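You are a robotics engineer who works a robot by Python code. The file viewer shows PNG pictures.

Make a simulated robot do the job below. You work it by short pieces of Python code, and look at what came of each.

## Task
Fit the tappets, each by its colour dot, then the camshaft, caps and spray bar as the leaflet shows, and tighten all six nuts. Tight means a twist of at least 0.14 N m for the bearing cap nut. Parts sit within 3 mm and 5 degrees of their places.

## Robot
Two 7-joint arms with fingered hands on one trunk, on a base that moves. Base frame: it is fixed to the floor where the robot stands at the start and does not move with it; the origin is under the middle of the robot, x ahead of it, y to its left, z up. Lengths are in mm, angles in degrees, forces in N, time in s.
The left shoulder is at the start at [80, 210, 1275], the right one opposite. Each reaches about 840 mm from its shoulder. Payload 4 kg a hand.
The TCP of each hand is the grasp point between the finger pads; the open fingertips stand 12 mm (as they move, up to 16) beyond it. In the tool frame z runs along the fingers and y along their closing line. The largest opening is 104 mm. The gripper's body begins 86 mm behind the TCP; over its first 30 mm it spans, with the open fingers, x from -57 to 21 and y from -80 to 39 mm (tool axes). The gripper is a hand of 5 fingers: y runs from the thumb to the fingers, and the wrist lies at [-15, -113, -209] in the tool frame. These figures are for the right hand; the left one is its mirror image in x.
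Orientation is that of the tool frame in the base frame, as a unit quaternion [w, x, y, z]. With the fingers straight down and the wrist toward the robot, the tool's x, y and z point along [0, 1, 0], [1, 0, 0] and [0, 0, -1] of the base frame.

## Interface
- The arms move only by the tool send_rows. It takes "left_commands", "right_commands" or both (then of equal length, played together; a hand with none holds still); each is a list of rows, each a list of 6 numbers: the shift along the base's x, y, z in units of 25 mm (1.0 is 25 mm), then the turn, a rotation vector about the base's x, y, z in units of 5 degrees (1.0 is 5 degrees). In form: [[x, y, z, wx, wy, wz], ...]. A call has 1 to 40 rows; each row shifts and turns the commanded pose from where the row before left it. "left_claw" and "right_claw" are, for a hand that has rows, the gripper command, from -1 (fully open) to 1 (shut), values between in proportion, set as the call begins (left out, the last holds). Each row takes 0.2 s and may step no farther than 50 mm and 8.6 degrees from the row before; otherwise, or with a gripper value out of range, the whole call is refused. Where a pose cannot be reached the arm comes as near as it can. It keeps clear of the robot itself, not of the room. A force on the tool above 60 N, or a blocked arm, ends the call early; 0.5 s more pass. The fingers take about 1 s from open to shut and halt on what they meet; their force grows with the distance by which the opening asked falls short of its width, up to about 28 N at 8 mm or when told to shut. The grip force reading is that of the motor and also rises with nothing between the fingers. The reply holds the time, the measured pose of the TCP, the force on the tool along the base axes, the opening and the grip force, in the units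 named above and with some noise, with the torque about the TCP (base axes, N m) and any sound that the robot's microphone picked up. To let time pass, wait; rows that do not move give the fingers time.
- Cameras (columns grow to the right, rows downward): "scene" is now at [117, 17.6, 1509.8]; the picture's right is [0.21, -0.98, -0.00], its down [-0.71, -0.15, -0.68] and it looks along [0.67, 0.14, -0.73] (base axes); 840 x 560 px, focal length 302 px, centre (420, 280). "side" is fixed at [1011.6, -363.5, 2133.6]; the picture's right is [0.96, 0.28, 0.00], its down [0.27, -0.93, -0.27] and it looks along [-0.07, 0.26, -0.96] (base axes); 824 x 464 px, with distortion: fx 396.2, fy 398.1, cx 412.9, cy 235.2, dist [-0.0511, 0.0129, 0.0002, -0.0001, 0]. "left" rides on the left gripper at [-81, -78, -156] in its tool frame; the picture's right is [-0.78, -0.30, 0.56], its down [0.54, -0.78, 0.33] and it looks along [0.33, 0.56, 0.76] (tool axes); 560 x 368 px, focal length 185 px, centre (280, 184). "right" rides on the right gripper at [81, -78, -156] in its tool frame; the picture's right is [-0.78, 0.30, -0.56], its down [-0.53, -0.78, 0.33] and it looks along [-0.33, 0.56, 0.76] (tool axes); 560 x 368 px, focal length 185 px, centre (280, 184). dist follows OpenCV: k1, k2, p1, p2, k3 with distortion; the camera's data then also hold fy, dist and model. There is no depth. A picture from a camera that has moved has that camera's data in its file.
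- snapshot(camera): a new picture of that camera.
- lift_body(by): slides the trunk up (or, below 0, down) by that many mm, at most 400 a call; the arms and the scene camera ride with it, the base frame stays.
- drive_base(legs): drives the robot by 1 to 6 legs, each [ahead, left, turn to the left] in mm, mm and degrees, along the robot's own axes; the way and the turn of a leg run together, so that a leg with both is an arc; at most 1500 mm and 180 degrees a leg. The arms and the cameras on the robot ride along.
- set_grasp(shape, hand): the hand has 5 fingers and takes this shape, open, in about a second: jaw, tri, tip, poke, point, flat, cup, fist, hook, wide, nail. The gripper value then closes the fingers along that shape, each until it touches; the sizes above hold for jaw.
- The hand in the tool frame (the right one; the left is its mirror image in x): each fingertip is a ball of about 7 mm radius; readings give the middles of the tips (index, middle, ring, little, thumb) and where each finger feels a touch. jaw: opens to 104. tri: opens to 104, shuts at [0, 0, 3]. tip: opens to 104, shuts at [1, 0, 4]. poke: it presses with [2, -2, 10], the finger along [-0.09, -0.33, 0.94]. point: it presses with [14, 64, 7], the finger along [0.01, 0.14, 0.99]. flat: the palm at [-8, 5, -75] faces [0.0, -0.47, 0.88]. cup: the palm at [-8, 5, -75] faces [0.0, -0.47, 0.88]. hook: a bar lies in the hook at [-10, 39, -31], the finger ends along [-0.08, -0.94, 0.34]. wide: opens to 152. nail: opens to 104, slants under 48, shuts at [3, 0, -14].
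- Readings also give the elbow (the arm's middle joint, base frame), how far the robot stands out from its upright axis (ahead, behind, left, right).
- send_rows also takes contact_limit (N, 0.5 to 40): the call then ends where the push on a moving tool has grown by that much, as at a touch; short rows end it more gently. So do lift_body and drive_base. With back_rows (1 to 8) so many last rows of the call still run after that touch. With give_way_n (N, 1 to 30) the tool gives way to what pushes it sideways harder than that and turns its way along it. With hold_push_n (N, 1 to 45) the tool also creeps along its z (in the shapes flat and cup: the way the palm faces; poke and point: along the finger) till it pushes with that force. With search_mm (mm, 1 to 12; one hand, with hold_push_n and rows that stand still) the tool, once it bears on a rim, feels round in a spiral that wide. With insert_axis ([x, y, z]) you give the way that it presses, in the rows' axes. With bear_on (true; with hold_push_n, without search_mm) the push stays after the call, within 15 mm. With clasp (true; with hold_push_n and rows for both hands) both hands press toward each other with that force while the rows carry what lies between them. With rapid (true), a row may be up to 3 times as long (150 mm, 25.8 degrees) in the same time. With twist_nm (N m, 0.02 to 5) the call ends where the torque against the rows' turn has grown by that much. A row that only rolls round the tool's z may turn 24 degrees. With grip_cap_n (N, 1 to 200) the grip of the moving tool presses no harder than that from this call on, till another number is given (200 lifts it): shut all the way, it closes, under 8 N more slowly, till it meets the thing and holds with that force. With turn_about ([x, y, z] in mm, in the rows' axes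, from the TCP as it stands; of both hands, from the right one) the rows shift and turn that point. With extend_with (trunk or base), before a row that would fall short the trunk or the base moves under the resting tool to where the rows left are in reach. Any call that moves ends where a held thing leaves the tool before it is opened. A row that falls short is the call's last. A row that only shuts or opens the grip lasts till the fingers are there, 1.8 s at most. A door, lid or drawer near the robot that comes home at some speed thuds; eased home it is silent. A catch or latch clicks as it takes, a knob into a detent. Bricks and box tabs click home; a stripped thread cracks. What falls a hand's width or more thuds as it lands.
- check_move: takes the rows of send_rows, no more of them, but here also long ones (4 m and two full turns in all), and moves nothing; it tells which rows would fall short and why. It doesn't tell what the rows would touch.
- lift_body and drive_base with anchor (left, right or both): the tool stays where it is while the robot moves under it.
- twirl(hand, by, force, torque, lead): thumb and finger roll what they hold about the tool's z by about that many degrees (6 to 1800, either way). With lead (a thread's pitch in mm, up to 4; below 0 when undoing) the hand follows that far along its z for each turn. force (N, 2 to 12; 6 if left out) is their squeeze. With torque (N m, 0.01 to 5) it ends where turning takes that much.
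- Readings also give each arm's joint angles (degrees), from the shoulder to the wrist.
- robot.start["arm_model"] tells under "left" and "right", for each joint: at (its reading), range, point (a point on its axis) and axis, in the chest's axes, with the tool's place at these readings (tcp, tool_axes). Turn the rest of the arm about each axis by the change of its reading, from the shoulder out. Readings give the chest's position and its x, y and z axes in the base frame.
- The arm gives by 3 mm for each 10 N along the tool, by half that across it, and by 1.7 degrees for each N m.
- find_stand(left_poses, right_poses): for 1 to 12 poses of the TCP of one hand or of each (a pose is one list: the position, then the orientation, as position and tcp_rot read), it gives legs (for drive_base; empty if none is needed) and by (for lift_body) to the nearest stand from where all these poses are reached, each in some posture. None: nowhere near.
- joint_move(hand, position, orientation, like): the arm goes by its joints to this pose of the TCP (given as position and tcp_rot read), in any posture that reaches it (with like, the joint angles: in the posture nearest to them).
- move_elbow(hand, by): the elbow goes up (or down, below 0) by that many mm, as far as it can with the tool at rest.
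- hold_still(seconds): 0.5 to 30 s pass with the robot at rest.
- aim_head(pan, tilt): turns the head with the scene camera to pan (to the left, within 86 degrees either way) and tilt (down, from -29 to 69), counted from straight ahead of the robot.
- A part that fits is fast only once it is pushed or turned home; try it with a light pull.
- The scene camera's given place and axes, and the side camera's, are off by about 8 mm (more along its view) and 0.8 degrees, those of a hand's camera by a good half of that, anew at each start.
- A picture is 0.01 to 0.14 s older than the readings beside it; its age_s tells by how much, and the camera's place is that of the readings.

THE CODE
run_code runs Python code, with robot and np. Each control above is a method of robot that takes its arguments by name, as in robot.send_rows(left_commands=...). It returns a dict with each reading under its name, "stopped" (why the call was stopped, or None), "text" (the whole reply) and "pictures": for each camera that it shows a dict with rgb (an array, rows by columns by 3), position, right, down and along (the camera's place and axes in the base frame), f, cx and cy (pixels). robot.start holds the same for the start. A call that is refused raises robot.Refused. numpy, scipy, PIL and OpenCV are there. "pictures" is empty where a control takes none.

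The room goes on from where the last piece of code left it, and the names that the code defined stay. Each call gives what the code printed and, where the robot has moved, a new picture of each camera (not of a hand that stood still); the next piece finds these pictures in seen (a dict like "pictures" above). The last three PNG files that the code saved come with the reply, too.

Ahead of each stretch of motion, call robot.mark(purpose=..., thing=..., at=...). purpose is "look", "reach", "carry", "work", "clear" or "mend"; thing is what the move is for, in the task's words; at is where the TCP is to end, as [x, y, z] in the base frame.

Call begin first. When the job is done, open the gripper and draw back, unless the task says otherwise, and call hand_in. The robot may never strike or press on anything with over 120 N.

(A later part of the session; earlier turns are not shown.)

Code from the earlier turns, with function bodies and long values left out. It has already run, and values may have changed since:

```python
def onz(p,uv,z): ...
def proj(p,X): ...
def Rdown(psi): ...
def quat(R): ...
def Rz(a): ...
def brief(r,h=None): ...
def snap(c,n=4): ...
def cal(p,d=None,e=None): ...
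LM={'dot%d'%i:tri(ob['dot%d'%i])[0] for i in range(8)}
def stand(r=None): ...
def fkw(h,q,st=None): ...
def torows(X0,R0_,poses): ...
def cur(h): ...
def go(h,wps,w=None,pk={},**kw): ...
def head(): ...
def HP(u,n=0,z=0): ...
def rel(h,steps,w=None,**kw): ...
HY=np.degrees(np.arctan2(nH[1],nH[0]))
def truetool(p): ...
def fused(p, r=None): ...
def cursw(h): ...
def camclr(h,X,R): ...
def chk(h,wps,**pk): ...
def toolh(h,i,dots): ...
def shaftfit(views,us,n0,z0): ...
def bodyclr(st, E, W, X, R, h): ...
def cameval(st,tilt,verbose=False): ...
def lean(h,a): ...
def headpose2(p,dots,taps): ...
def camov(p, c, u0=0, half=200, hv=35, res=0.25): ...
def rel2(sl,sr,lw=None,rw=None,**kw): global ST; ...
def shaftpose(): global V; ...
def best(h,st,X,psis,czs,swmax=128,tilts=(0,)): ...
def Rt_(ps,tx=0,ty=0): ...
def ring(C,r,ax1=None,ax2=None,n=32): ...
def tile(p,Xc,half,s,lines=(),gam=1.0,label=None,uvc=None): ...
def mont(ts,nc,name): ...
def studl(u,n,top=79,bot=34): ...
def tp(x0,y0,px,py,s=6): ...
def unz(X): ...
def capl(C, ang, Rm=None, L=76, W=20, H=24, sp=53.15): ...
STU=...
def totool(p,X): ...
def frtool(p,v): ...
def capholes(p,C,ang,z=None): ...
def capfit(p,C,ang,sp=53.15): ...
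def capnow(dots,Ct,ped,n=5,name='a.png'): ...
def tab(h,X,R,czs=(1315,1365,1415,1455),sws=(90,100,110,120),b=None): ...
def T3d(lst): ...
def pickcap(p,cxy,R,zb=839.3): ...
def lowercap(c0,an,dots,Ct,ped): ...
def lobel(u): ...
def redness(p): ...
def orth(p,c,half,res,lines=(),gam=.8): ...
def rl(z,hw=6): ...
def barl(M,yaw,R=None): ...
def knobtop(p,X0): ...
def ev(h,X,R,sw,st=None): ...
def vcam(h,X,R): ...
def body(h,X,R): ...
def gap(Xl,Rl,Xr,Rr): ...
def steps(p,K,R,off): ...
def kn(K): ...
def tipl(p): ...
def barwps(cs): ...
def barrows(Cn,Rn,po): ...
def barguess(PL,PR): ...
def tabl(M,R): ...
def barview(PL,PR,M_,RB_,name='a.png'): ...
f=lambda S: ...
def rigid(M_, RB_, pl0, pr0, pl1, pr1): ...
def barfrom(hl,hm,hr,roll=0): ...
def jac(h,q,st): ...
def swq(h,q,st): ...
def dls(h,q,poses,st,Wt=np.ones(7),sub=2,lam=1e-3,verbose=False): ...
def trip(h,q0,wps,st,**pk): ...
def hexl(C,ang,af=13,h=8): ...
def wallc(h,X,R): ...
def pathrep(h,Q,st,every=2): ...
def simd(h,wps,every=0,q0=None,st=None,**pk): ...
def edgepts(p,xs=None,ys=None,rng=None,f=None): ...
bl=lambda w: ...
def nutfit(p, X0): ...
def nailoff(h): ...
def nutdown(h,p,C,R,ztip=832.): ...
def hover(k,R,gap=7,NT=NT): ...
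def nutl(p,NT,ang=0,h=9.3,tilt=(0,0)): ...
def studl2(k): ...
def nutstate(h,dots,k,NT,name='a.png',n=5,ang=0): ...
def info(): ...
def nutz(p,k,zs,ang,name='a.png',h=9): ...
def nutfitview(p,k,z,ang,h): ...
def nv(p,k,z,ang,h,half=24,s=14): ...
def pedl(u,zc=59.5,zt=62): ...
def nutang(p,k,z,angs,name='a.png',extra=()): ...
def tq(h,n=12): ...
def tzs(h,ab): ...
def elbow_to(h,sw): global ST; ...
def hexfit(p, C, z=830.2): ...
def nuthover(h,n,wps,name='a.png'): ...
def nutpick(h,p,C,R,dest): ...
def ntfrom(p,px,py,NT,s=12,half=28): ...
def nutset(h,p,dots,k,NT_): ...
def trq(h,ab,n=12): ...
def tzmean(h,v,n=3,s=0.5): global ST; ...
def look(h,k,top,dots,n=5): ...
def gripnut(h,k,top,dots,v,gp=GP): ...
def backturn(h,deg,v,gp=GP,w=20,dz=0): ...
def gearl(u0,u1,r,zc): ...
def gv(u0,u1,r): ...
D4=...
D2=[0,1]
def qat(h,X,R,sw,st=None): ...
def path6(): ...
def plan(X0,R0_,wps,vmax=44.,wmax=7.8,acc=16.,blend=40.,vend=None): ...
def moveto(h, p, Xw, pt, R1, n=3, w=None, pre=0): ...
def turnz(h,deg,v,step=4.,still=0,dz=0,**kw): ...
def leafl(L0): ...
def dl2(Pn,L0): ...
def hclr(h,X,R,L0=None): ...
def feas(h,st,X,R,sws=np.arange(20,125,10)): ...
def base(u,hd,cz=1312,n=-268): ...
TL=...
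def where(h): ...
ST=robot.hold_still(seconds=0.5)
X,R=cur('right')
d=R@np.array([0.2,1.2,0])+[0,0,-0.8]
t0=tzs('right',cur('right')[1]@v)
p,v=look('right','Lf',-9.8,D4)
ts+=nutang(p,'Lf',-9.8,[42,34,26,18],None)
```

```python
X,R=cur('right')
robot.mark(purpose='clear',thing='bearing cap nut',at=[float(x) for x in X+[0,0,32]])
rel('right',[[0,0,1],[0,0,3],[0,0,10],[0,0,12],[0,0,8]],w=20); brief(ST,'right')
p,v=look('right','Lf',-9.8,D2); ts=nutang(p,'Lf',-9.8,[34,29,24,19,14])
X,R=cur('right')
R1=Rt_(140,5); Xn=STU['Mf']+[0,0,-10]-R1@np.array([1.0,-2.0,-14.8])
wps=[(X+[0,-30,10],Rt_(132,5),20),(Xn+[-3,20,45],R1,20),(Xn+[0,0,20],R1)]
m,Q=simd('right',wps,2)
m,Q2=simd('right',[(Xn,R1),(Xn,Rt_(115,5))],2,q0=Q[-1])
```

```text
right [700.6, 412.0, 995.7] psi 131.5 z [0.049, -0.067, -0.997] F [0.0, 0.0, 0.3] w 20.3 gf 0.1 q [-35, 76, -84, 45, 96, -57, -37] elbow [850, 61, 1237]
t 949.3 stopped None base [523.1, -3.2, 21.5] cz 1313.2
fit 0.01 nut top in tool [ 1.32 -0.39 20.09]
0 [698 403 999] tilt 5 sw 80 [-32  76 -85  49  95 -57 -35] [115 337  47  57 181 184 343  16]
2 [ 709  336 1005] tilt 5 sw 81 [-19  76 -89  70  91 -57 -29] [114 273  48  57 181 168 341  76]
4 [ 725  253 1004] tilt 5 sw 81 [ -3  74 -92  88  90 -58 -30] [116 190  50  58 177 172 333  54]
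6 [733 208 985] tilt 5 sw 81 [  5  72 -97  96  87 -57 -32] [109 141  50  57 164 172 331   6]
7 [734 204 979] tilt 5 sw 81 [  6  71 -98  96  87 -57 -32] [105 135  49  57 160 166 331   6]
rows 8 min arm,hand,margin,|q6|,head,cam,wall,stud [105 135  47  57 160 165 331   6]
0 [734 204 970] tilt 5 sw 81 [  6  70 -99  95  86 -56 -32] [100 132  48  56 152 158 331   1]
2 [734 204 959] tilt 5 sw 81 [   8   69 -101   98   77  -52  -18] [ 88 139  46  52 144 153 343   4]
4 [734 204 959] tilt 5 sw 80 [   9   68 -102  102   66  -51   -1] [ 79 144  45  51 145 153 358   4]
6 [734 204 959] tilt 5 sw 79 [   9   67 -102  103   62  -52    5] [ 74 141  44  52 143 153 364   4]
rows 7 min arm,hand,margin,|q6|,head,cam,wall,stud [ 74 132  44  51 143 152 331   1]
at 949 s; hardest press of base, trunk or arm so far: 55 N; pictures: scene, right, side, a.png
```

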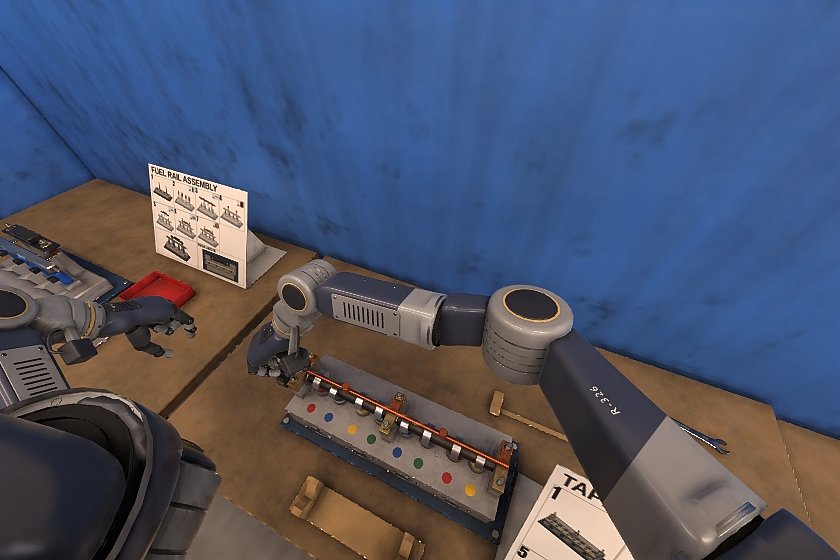

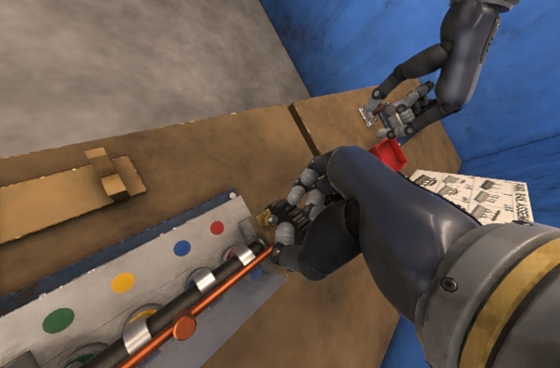

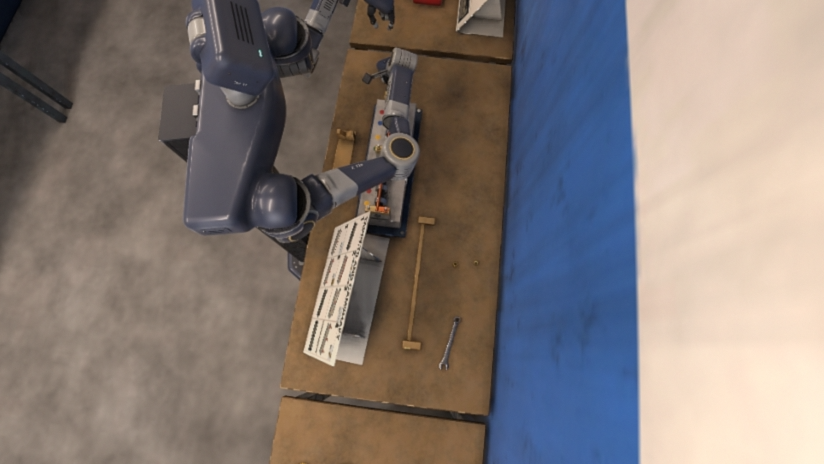

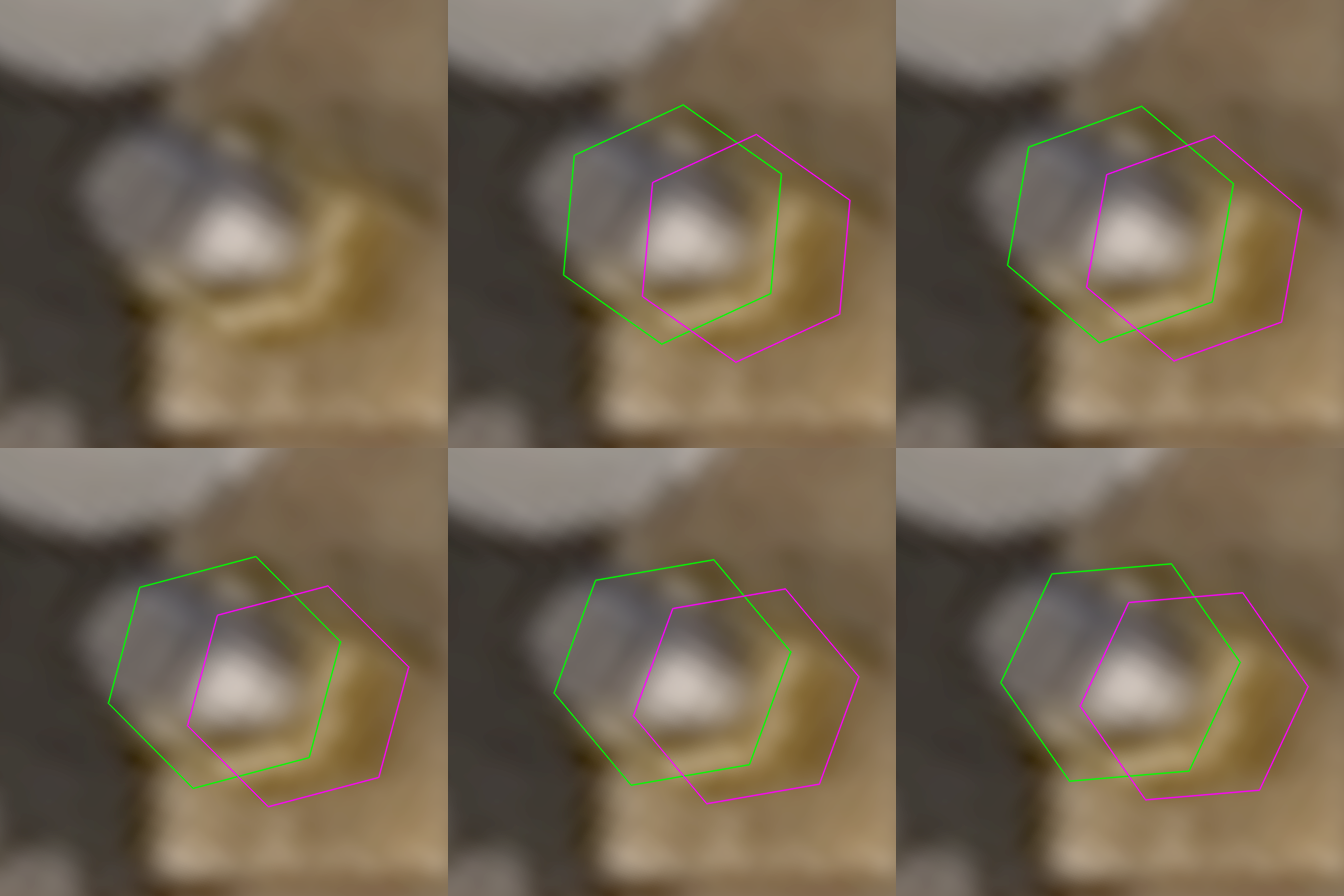

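```python
robot.mark(purpose='reach',thing='bearing cap nut',at=[float(x) for x in Xn])
go('right',wps); print(round(cursw('right')),ST.get('right_touch'))
p=fused(snap('right',3)); print([np.round(proj(cal(p),LM['dot%d'%i])[0]) for i in range(8)])
mont([tile(p,STU['Mf']-[0,0,10],40,8,L,.6) for L in ([],hexl(STU['Mf']+[0,0,-10],23,13,9.5)+studl2('Mf')+studl2('Mr'))],2,'b.png')
```

```text
right [734.8, 204.6, 978.0] psi 139.9 z [0.068, -0.052, -0.996] F [-0.3, 0.0, -0.2] w 20.1 gf 0.0 q [6, 72, -98, 96, 87, -56, -32] elbow [951, -111, 1217]
t 951.8 stopped None base [523.1, -3.2, 21.5] cz 1313.6
81 None
[array([326., 178.]), array([311., 184.]), array([286., 194.]), array([263., 203.]), array([226., 217.]), array([189., 231.]), array([125., 256.]), array([ 55., 283.])]
at 952 s; hardest press of base, trunk or arm so far: 55 N; pictures: scene, right, side, b.png
```

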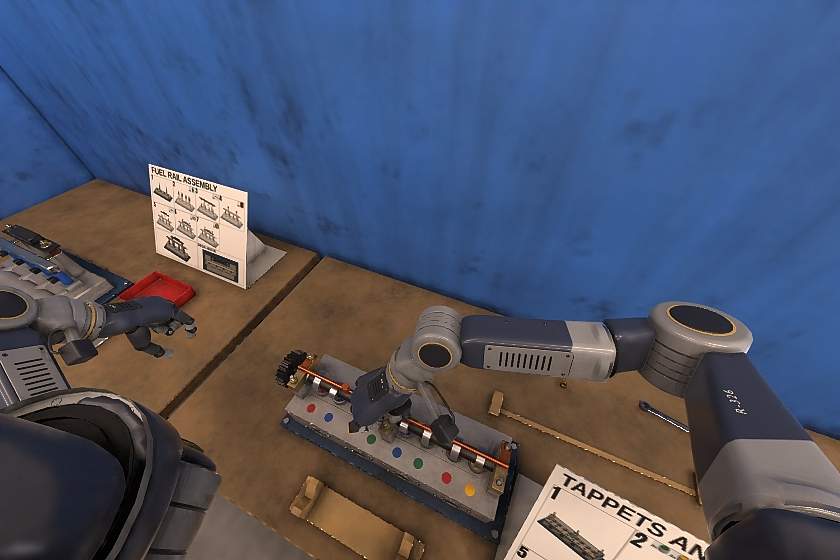

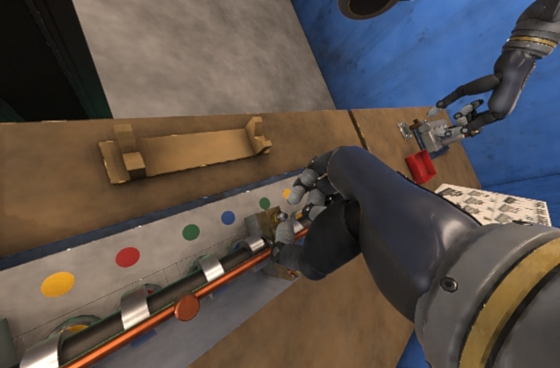

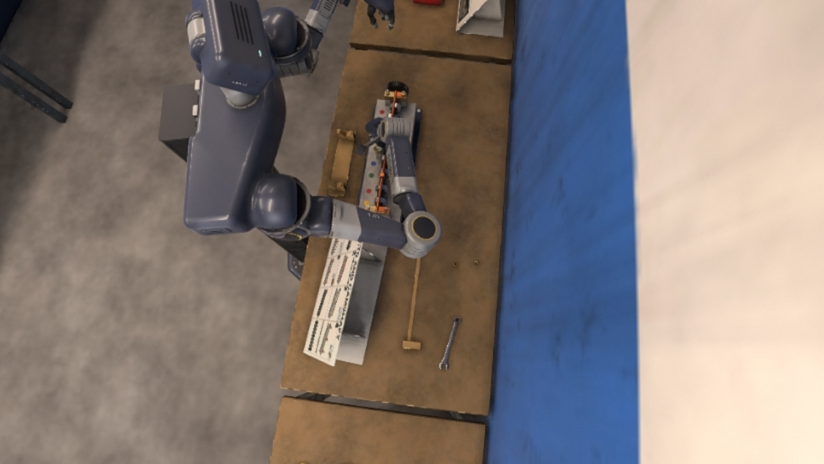

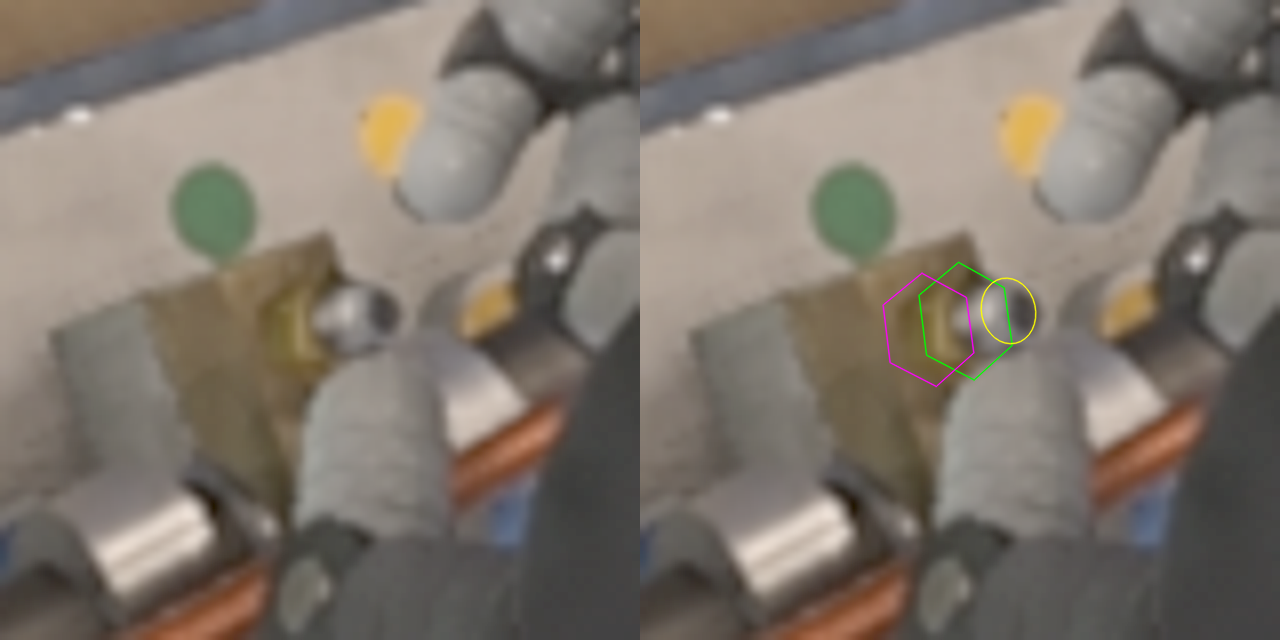

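```python
DR=[3,4,5,6]
p,v=look('right','Mf',-10,DR)
Xt,Rt=truetool(p); d=Rt@(v-np.array([1.0,-2.0,-14.6])); print(d)
robot.mark(purpose='work',thing='bearing cap nut',at=[float(x) for x in cur('right')[0]+d])
rel('right',[[d[0],d[1],d[2]*.3],[0,0,d[2]*.4],[0,0,d[2]*.3]]); brief(ST,'right'); print(ST.get('right_touch'))
p,v=look('right','Mf',-10,DR)
ts=[nutang(p,'Mf',-10,[23],None)[1]]
if ST['right_force'][2]<2.5:
    Xt,Rt=truetool(p); d=Rt@(v-np.array([0.8,-2.0,-14.8]))*.7; print(d)
    rel('right',[d]+[[0,0,0]]*4,w=0,grip_cap_n=200); brief(ST,'right'); print([ST['right_fingertips'][i] for i in (0,4)],ST.get('right_touch'),ST['right_wrist_torque'])
    p,v=look('right','Mf',-10,DR)
    t0=tzs('right',cur('right')[1]@v); print(t0)
    t=turnz('right',-24,v,twist_nm=float(np.clip(0.205-max(0,t0-0.02),0.13,0.205)))
    p,v=look('right','Mf',-10,DR)
    ts+=nutang(p,'Mf',-10,[23,16,9,2],None)
mont(ts,3,'a.png')
```

```text
fit 0.01 nut top in tool [ 0.56 -0.46  3.48]
[  0.37516594   0.37857866 -18.14014814]
right [732.0, 203.6, 960.9] psi 139.9 z [0.069, -0.054, -0.996] F [0.5, 0.4, -0.4] w 20.1 gf 0.0 q [6, 69, -100, 95, 85, -54, -33] elbow [950, -116, 1212]
t 952.6 stopped None base [523.1, -3.2, 21.5] cz 1313.6
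None
fit 0.01 nut top in tool [ -1.04  -2.   -13.99]
[ 0.86935021  0.95703708 -0.5628504 ]
right [734.5, 204.5, 961.3] psi 140.1 z [0.064, -0.052, -0.997] F [-2.2, 0.4, 3.4] w 6.3 gf 27.8 q [6, 69, -100, 94, 86, -54, -34] elbow [950, -116, 1212]
t 954.1 stopped None base [523.1, -3.2, 21.5] cz 1313.7
[[2.9, 10.1, -12.0], [1.8, -12.0, -14.5]] [[-1.5, 5.9, -6.0], None, None, None, [1.6, -8.4, -9.7]] [0.05, 0.07, 0.08]
fit 0.01 nut top in tool [  0.43  -1.99 -13.56]
0.082
psi 120.5 [732.8, 203.4, 961.5] Tz 0.17 [0.02, -0.01, 0.17] [-0.2, 0.3, 0.7] w 5.2 27.7 [[3.5, 11.8, -12.8], [-0.9, -12.5, -16.1]] [[-0.1, 5.8, -5.6], None, None, None, [1.2, -9.7, -9.0]] stopped in row 6 (right hand): the torque grew by the amount asked; the commanded pose is now the measured one sw 81
fit 0.03 nut top in tool [ -1.05  -2.13 -13.5 ]
at 957 s; hardest press of base, trunk or arm so far: 55 N; pictures: scene, right, side, a.png
```

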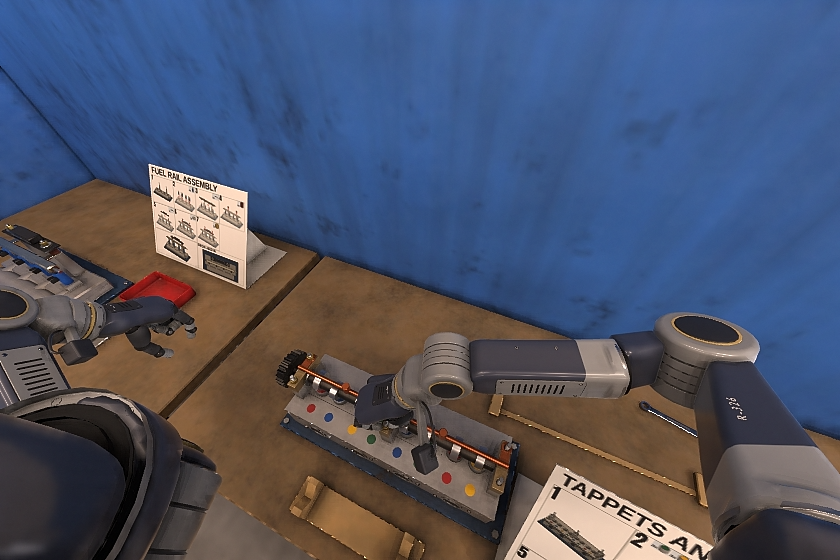

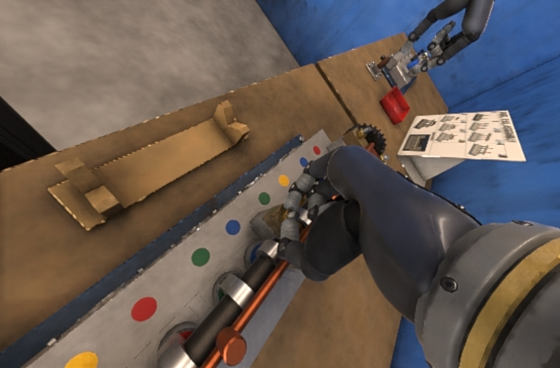

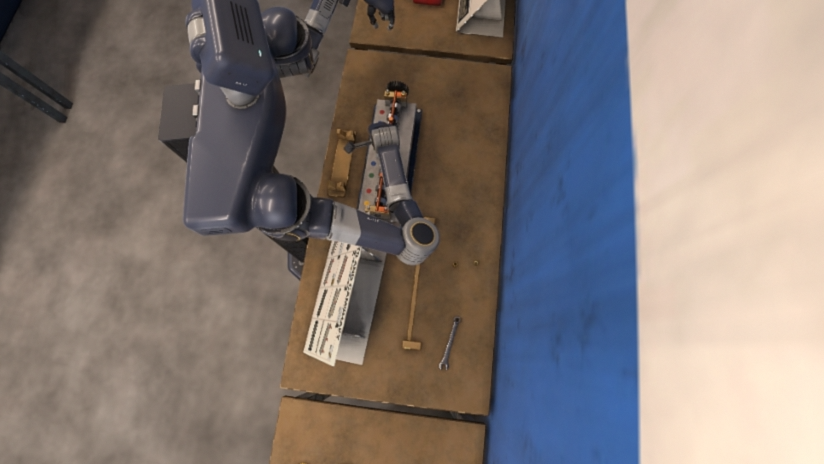

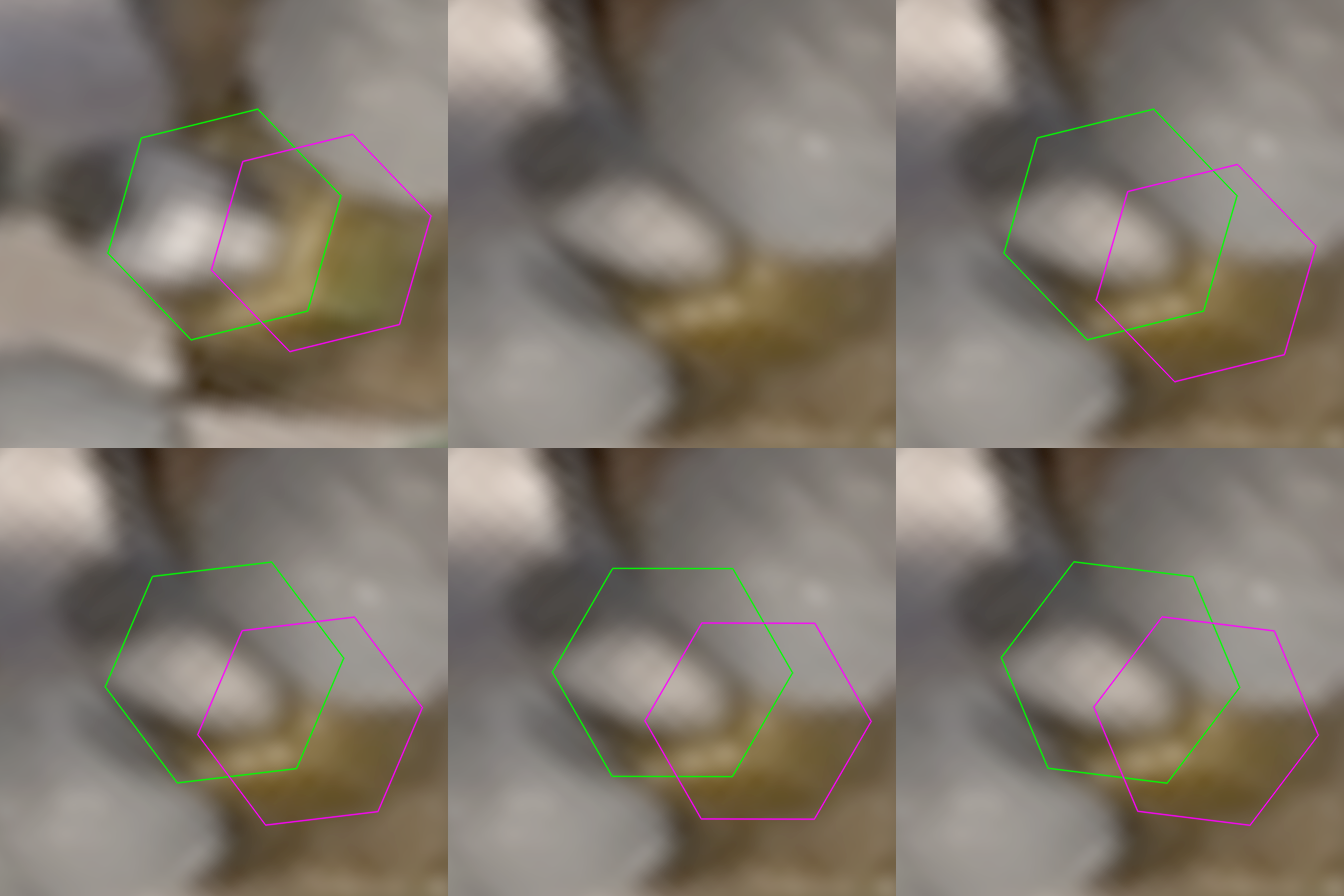

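```python
X,R=cur('right')
robot.mark(purpose='clear',thing='bearing cap nut',at=[1030.,-330.,1060.])
rel('right',[[0,0,1],[0,0,3],[0,0,10],[0,0,14],[0,0,10]],w=20); brief(ST,'right')
p,v=look('right','Mf',-10,DR); ts=nutang(p,'Mf',-10,[26,22,18,14,10])
X,R=cur('right')
wpk=[(X+[40,0,25],Rdown(95),30),([880,170,1035],Rdown(45),80),([1010,-20,1050],Rdown(-5),120),([1040,-330,1060],Rdown(-55))]
for sw in (cursw('right'),95):
    m,Q=simd('right',wpk,3,q0=qat('right',X,R,sw))
st1=base(-120,-3,1313); print(st1)
q=Q[-1]; Xp,Rp,_=fkw('right',q)
for f in np.linspace(0,1,6):
    st=tuple(np.array(stand())*(1-f)+np.array(st1)*f); q=dls('right',q,[(Xp,Rp)]*3,st)[-1]; pathrep('right',[q],st,1)
```

```text
right [732.3, 204.6, 998.2] psi 120.3 z [0.042, -0.07, -0.997] F [1.0, -0.1, 0.0] w 20.0 gf 0.1 q [8, 73, -98, 104, 72, -54, -1] elbow [956, -125, 1226]
t 958.1 stopped None base [523.1, -3.2, 21.5] cz 1313.4
fit 0.02 nut top in tool [-0.43  0.55 23.82]
0 [ 736  205 1000] tilt 4 sw 81 [  9  73 -98 105  71 -54   1] [106 163  42  54 179 187 357  16]
3 [ 767  205 1020] tilt 1 sw 78 [ 15  71 -97 111  56 -57  24] [101 148  36  57 182 195 358  40]
6 [ 814  191 1028] tilt 0 sw 74 [ 19  69 -95 115  43 -68  46] [ 96 137  32  68 183 192 318  55]
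9 [ 865  173 1033] tilt 0 sw 72 [ 21  67 -93 115  35 -80  64] [ 92 135  32  80 184 189 265 100]
12 [ 922  109 1040] tilt 0 sw 70 [ 31  66 -92 119  32 -92  76] [ 84 113  23  92 193 202 217 156]
15 [ 981   20 1047] tilt 0 sw 69 [ 45  66 -91 121  31 -99  83] [ 72 113  16  99 211 225 177 174]
18 [1017  -96 1052] tilt 0 sw 68 [  63   65  -90  122   31 -104   86] [ 44 132  11 104 239 243 169 232]
21 [1030 -226 1057] tilt 0 sw 68 [  83   66  -88  121   32 -103   85] [ 51 141  12 103 286 297 188 321]
24 [1039 -322 1060] tilt 0 sw 68 [  92   67  -85  113   33 -102   84] [ 74 148  13 102 317 367 169 401]
25 [1040 -330 1060] tilt 0 sw 68 [  93   67  -85  112   33 -102   84] [ 75 149  13 102 317 373 167 408]
rows 26 min arm,hand,margin,|q6|,head,cam,wall,stud [ 38 108  11  54 179 187 166  16]
0 [ 736  205 1000] tilt 4 sw 95 [   7   84 -106  105   76  -44    5] [131 163  40  44 186 187 357  16]
3 [ 767  205 1020] tilt 1 sw 92 [  13   83 -104  111   59  -47   32] [124 148  36  47 197 195 358  40]
6 [ 814  191 1028] tilt 0 sw 88 [  18   80 -102  115   46  -59   55] [118 137  32  59 198 192 318  55]
9 [ 865  173 1033] tilt 0 sw 86 [  20   79 -100  115   40  -73   73] [119 135  32  73 200 189 265 100]
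12 [ 922  109 1040] tilt 0 sw 84 [ 29  78 -99 119  39 -84  86] [119 113  28  84 204 202 217 156]
15 [ 981   20 1047] tilt 0 sw 84 [ 44  79 -98 121  40 -91  94] [129 113  24  91 214 225 177 174]
18 [1017  -96 1052] tilt 0 sw 85 [ 62  80 -98 122  41 -95  98] [121 132  20  95 239 243 169 232]
21 [1030 -226 1057] tilt 0 sw 86 [ 82  82 -97 121  43 -94  98] [124 141  21  94 286 297 188 321]
24 [1039 -322 1060] tilt 0 sw 87 [ 92  83 -95 113  44 -92  96] [129 148  15  92 317 367 169 401]
25 [1040 -330 1060] tilt 0 sw 87 [ 93  83 -95 112  45 -92  96] [130 149  14  92 317 373 167 408]
rows 26 min arm,hand,margin,|q6|,head,cam,wall,stud [117 108  14  44 186 187 166  16]
(np.float64(514.7721497334647), np.float64(45.7400246928609), -3, 1313)
0 [1040 -330 1060] tilt 0 sw 87 [ 93  83 -95 112  45 -92  96] [130 149  14  92 317 373 167 408]
rows 1 min arm,hand,margin,|q6|,head,cam,wall,stud [130 149  14  92 317 373 167 408]
0 [1040 -330 1060] tilt 0 sw 87 [ 85  83 -94 109  45 -92  95] [129 149  22  92 323 373 167 408]
rows 1 min arm,hand,margin,|q6|,head,cam,wall,stud [129 149  22  92 323 373 167 408]
0 [1040 -330 1060] tilt 0 sw 86 [ 77  83 -94 105  45 -91  95] [129 149  24  91 328 373 167 408]
rows 1 min arm,hand,margin,|q6|,head,cam,wall,stud [129 149  24  91 328 373 167 408]
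0 [1040 -330 1060] tilt 0 sw 86 [ 70  83 -93 101  45 -91  93] [129 149  24  91 335 373 167 408]
rows 1 min arm,hand,margin,|q6|,head,cam,wall,stud [129 149  24  91 335 373 167 408]
0 [1040 -330 1060] tilt 0 sw 86 [ 62  83 -93  96  46 -89  92] [129 149  26  89 341 373 167 408]
rows 1 min arm,hand,margin,|q6|,head,cam,wall,stud [129 149  26  89 341 373 167 408]
0 [1040 -330 1060] tilt 0 sw 86 [ 55  83 -92  91  46 -88  90] [129 149  27  88 343 373 167 408]
rows 1 min arm,hand,margin,|q6|,head,cam,wall,stud [129 149  27  88 343 373 167 408]
at 958 s; hardest press of base, trunk or arm so far: 55 N; pictures: scene, right, side, a.png
```

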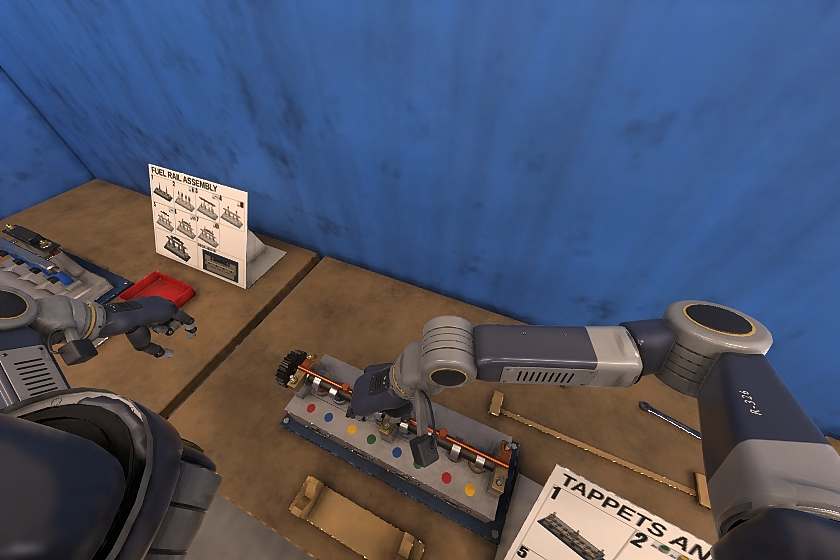

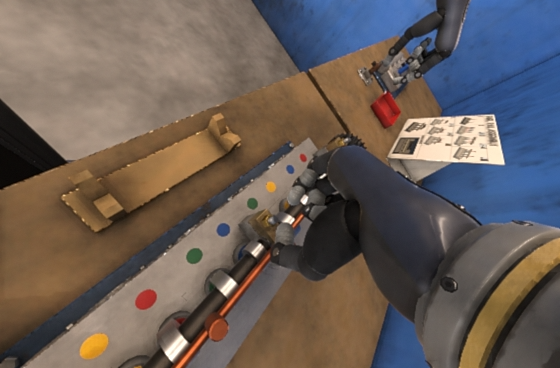

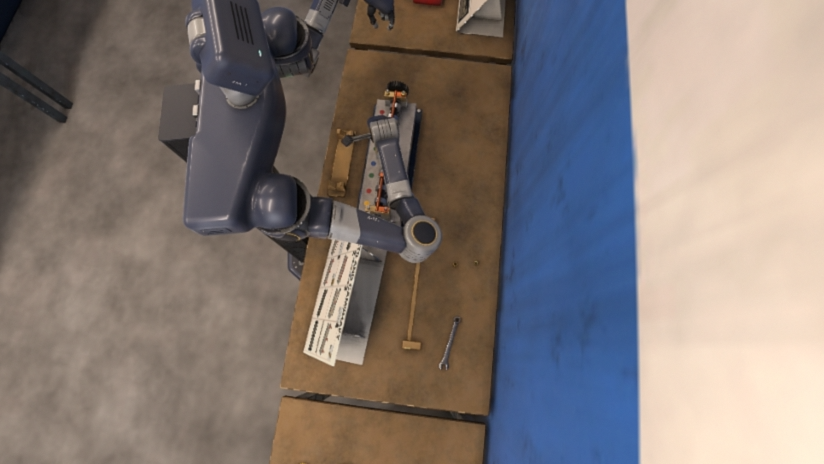

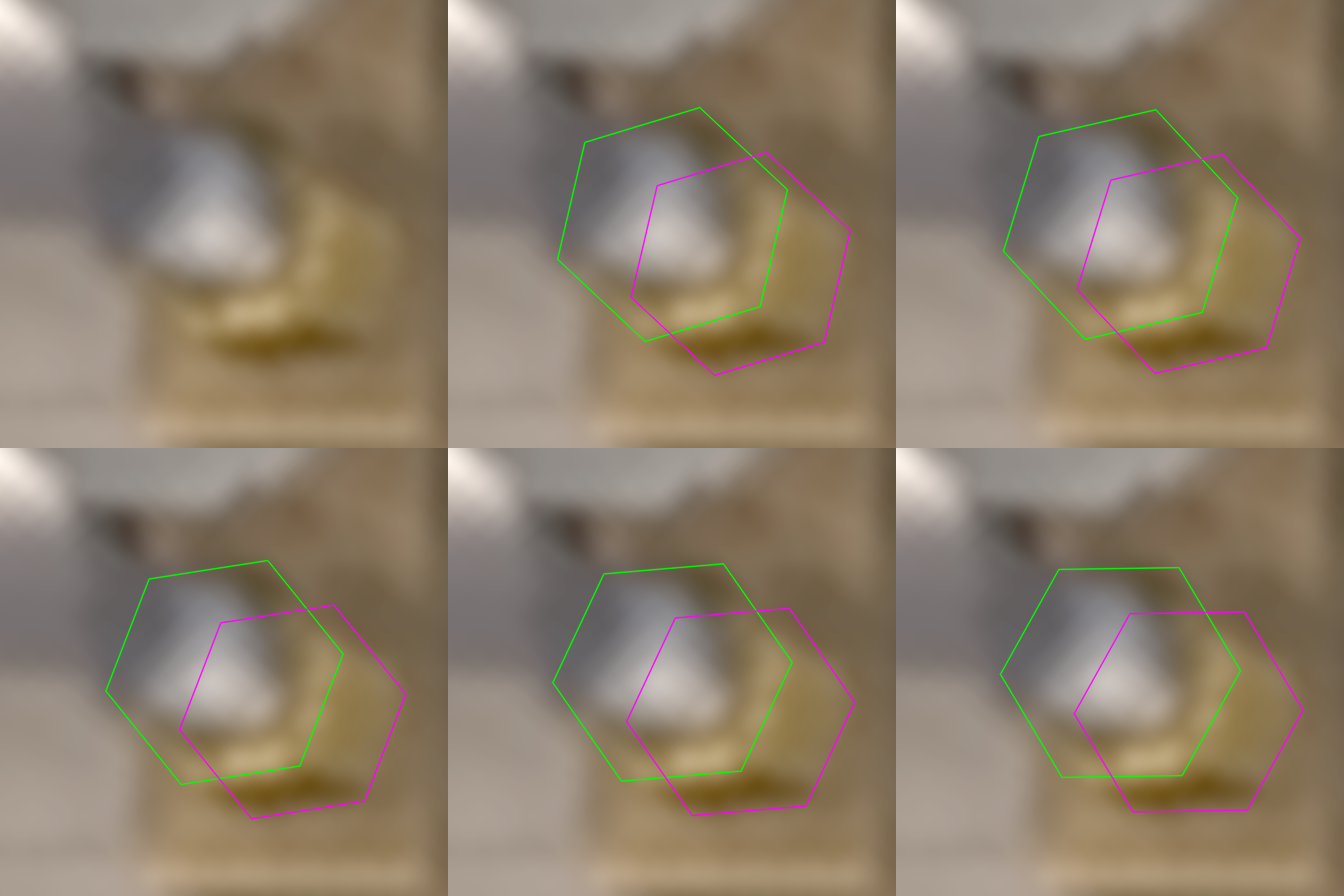

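```python
elbow_to('right',100)
m,Q=simd('right',wpk,0)
if m[0]>90 and m[2]>8:
    go('right',wpk,w=40); print(round(cursw('right')))
lp=[[float(x) for x in np.r_[X_,quat(Rdown(ps))]] for k,X_,ps in TL]+[[float(x) for x in np.r_[STU['Rf']-[0,0,24],quat(Rdown(-30))]]]
r=robot.find_stand(left_poses=lp); print(r['text'][:400] if 'text' in r else r)
SC=snap('scene',4); print([np.round(onz(cal(SC),np.array(uv),821.)) for uv in ((246,289),(287,252),(155,258))])
```

```text
swivel 101
rows 26 min arm,hand,margin,|q6|,head,cam,wall,stud [124 108  15  39 185 186 166  15]
right [1040.1, -333.4, 1061.2] psi -55.2 z [0.0, 0.0, -1.0] F [0.2, -0.7, 0.0] w 40.3 gf 0.0 q [92, 88, -98, 112, 48, -88, 100] elbow [756, -459, 1305]
t 964.9 stopped None base [523.1, -3.2, 21.5] cz 1313.8
93
legs: [[0.0, -150.0, 0.0]]
by: -300.0
[array([843., 861., 821.]), array([1031.,  891.,  821.]), array([ 757., 1254.,  821.])]
at 965 s; hardest press of base, trunk or arm so far: 55 N; pictures: scene, right, side
```

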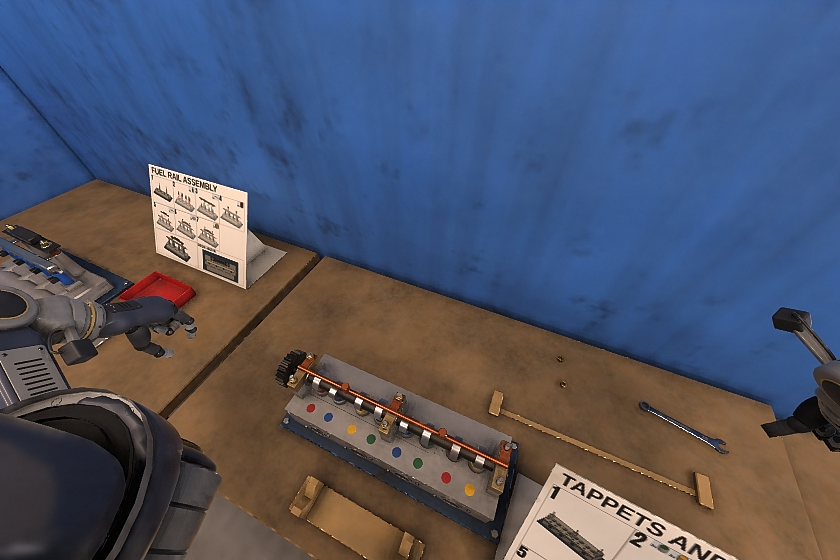

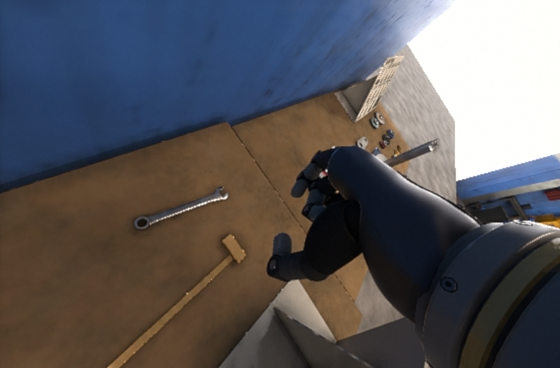

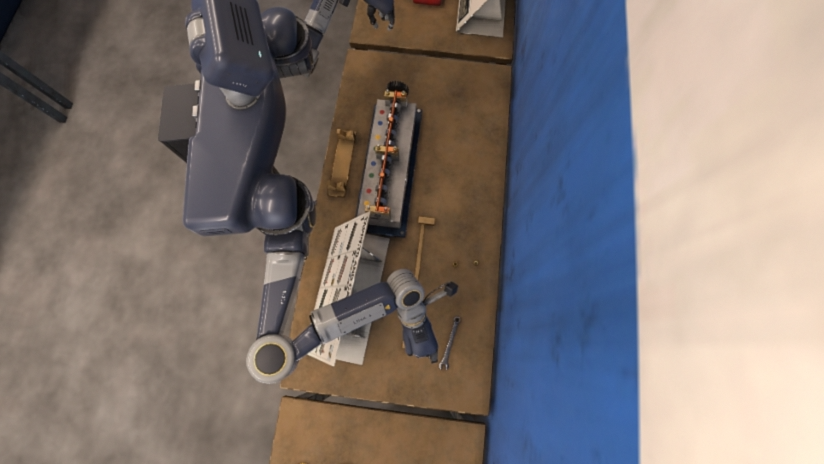

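```python
def tostand(X,R,st,st0=None):
    st0=st0 or stand(); Rr_=Rz(st0[2]-st[2]); return Rr_@(np.array(X)-[st[0],st[1],st[3]])+[st0[0],st0[1],st0[3]],Rr_@R
def cm(st,poses):
    X,R=cur('left'); P=[tostand(X_,R_,st) for X_,R_ in poses]; r=robot.check_move(left_commands=torows(X,R,P)); return r['text'].split('left fingertips')[0].strip()[:700]
Rf0=STU['Rf']-[0,0,26]; Rr0=STU['Rr']-[0,0,22]
poses=[(np.array([860,200,1020.]),Rdown(-40)),(Rf0+[0,0,40],Rdown(-70)),(Rf0,Rdown(-105)),(Rf0,Rdown(-80)),(Rf0,Rdown(-55)),(Rf0,Rdown(-35)),(Rr0,Rdown(-70)),(Rr0,Rdown(-25)),(np.array([1000,0,1000.]),Rdown(-21)),(np.r_[LM['N1'][:2],813],Rdown(-21)),(np.r_[LM['N2'][:2],813],Rdown(-21))]
for u,hd in ((-120,-3),(-169,-3),(-140,-3),(-100,-12)):
    st=base(u,hd,1313); print(u,hd,cm(st,poses)); print()
```

```text
-120 -3 left hand would fall short: row 10, 11 (row 10: joint 1 at its end (1 is at the shoulder); short by 92.0 mm and 0.0 degrees; another posture of the arm reaches the last pose; with extend_with the robot looks for a place from which the rows are in reach)

-169 -3 left hand would fall short: row 10, 11 (row 10: joint 1 at its end (1 is at the shoulder); short by 84.0 mm and 0.0 degrees; another posture of the arm reaches the last pose; with extend_with the robot looks for a place from which the rows are in reach)

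-140 -3 left hand would fall short: row 10, 11 (row 10: joint 1 at its end (1 is at the shoulder); short by 82.0 mm and 0.0 degrees; another posture of the arm reaches the last pose; with extend_with the robot looks for a place from which the rows are in reach)

-100 -12 left hand would fall short: row 10, 11 (row 10: joint 1 at its end (1 is at the shoulder); short by 117.0 mm and 0.0 degrees; another posture of the arm reaches the last pose; with extend_with the robot looks for a place from which the rows are in reach)
at 965 s; hardest press of base, trunk or arm so far: 55 N; pictures: scene, side
```

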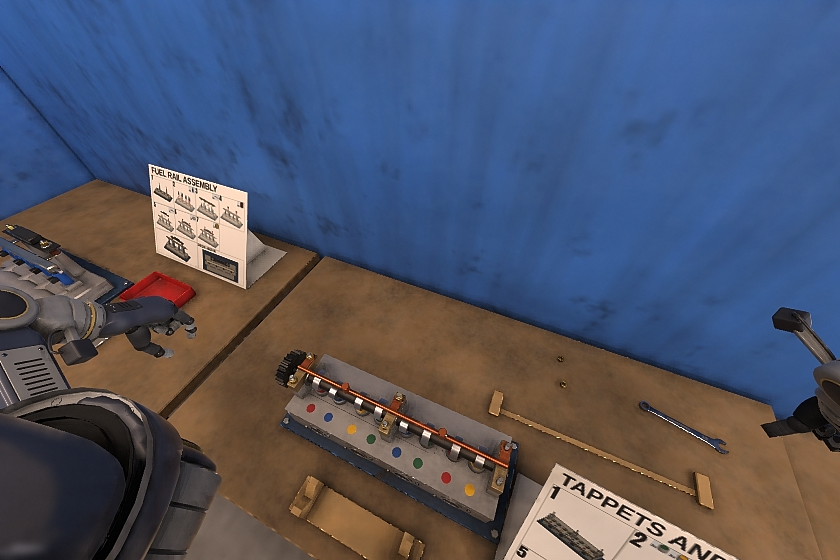

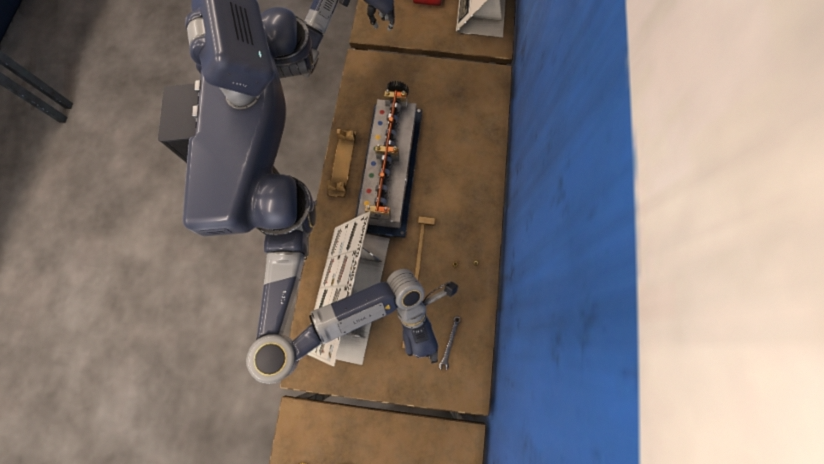

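```python
RPu=Rdown(HY-90); XP0=HP(-195,-60,85); XP1=HP(-250,-66,85)
N1h=np.r_[LM['N1'][:2],813]; N2h=np.r_[LM['N2'][:2],813]
def seq(st,sw,every=0):
    X,R=cur('left'); X,R=tostand(X,R,stand(),st); q=qat('left',X,R,sw,st)
    legs=[[(HP(-60,-40,150),Rdown(-60),80),(XP0,RPu)],[(XP1,RPu)],[(HP(-170,-30,120),Rdown(-70),40),(HP(-200,200,100),Rdown(-30),80),(N2h+[0,0,70],Rdown(-21),20),(N2h,Rdown(-21))],
      [(N2h+[-10,0,70],Rdown(-21),20),(HP(-200,150,110),Rdown(-35),60),(Rr0+[0,0,30],Rdown(-45),10),(Rr0,Rdown(-45))],[(Rr0,Rdown(-25))],[(Rr0,Rdown(-85))],
      [(Rr0+[0,0,40],Rdown(-70),10),(HP(-220,170,100),Rdown(-30),80),(N1h+[0,0,70],Rdown(-21),20),(N1h,Rdown(-21))],
      [(N1h+[-10,0,70],Rdown(-21),20),(HP(-200,130,115),Rdown(-45),60),(Rf0+[0,0,40],Rdown(-75),10),(Rf0,Rdown(-75))],[(Rf0,Rdown(-55))],[(Rf0,Rdown(-115))]]
    for L in legs:
        m,Q=simd('left',L,every,q0=q,st=st); q=Q[-1]; print('   sw',round(swq('left',q,st)),np.round(q).astype(int))
for u,hd,sw in ((-120,-3,70),(-150,0,70)):
    print(u,hd,sw); seq(base(u,hd,1313),sw)
```

```text
-120 -3 70
rows 17 min arm,hand,margin,|q6|,head,cam,wall,stud [157  36   1  53  43 185 174  37]
   sw 45 [  45   40 -111  131   34  -72    9]
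rows 4 min arm,hand,margin,|q6|,head,cam,wall,stud [116  -6  18  73  41 186 423  36]
   sw 40 [ 24  35 -96 122  31 -77  12]
rows 17 min arm,hand,margin,|q6|,head,cam,wall,stud [125  -1  13  34  38 151  25  34]
   sw 57 [-12  53 -64  26  30 -34  33]
rows 14 min arm,hand,margin,|q6|,head,cam,wall,stud [118  30  22  36  20 129  26   1]
   sw 36 [  45   31 -108  122   11  -78   34]
rows 6 min arm,hand,margin,|q6|,head,cam,wall,stud [106  30  25  79  19 128 335   7]
   sw 23 [  38   20 -105  121   -8  -90   48]
rows 11 min arm,hand,margin,|q6|,head,cam,wall,stud [107  30  25  60  19 128 328   7]
   sw 60 [  41   51 -102  114   55  -60   -8]
rows 16 min arm,hand,margin,|q6|,head,cam,wall,stud [109  30  25  43  63 137  94   3]
   sw 58 [ -7  48 -73  45  19 -43  51]
rows 14 min arm,hand,margin,|q6|,head,cam,wall,stud [103  18  21  45  51 121  95   1]
   sw 50 [  44   43 -112  123   32  -64   13]
rows 6 min arm,hand,margin,|q6|,head,cam,wall,stud [128  19  21  65  23 154 395   3]
   sw 36 [  47   32 -118  126   10  -75   32]
rows 11 min arm,hand,margin,|q6|,head,cam,wall,stud [109   8  21  56  25 137 328   3]
   sw 70 [  32   59 -104  110   77  -58  -36]
-150 0 70
rows 16 min arm,hand,margin,|q6|,head,cam,wall,stud [157  36   1  58  41 183 195  37]
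   sw 44 [  54   40 -115  133   37  -72    1]
rows 4 min arm,hand,margin,|q6|,head,cam,wall,stud [116  -6  15  73  36 186 423  36]
   sw 35 [  33   31 -100  126   32  -78    4]
rows 17 min arm,hand,margin,|q6|,head,cam,wall,stud [125  -1  11  34  31 151  25  34]
   sw 55 [-11  52 -64  29  30 -34  30]
rows 14 min arm,hand,margin,|q6|,head,cam,wall,stud [118  30  20  37  26 129  26   1]
   sw 34 [  54   30 -113  124   13  -76   27]
rows 6 min arm,hand,margin,|q6|,head,cam,wall,stud [106  30  22  77  27 128 335   7]
   sw 22 [  52   20 -116  124   -7  -87   43]
rows 11 min arm,hand,margin,|q6|,head,cam,wall,stud [107  30  22  62  26 128 328   7]
   sw 57 [  46   48 -102  115   57  -62  -16]
rows 16 min arm,hand,margin,|q6|,head,cam,wall,stud [109  30  24  43  53 137  94   3]
   sw 55 [ -5  46 -72  48  18 -43  47]
rows 14 min arm,hand,margin,|q6|,head,cam,wall,stud [103  18  19  45  47 121  95   1]
   sw 48 [  52   42 -116  125   35  -64    5]
rows 6 min arm,hand,margin,|q6|,head,cam,wall,stud [128  19  19  65  27 154 395   3]
   sw 35 [  57   32 -125  128   12  -73   26]
rows 11 min arm,hand,margin,|q6|,head,cam,wall,stud [109   8  19  60  28 137 328   3]
   sw 66 [  36   56 -104  112   77  -62  -41]
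at 965 s; hardest press of base, trunk or arm so far: 55 N; pictures: none, as the robot has not moved
```

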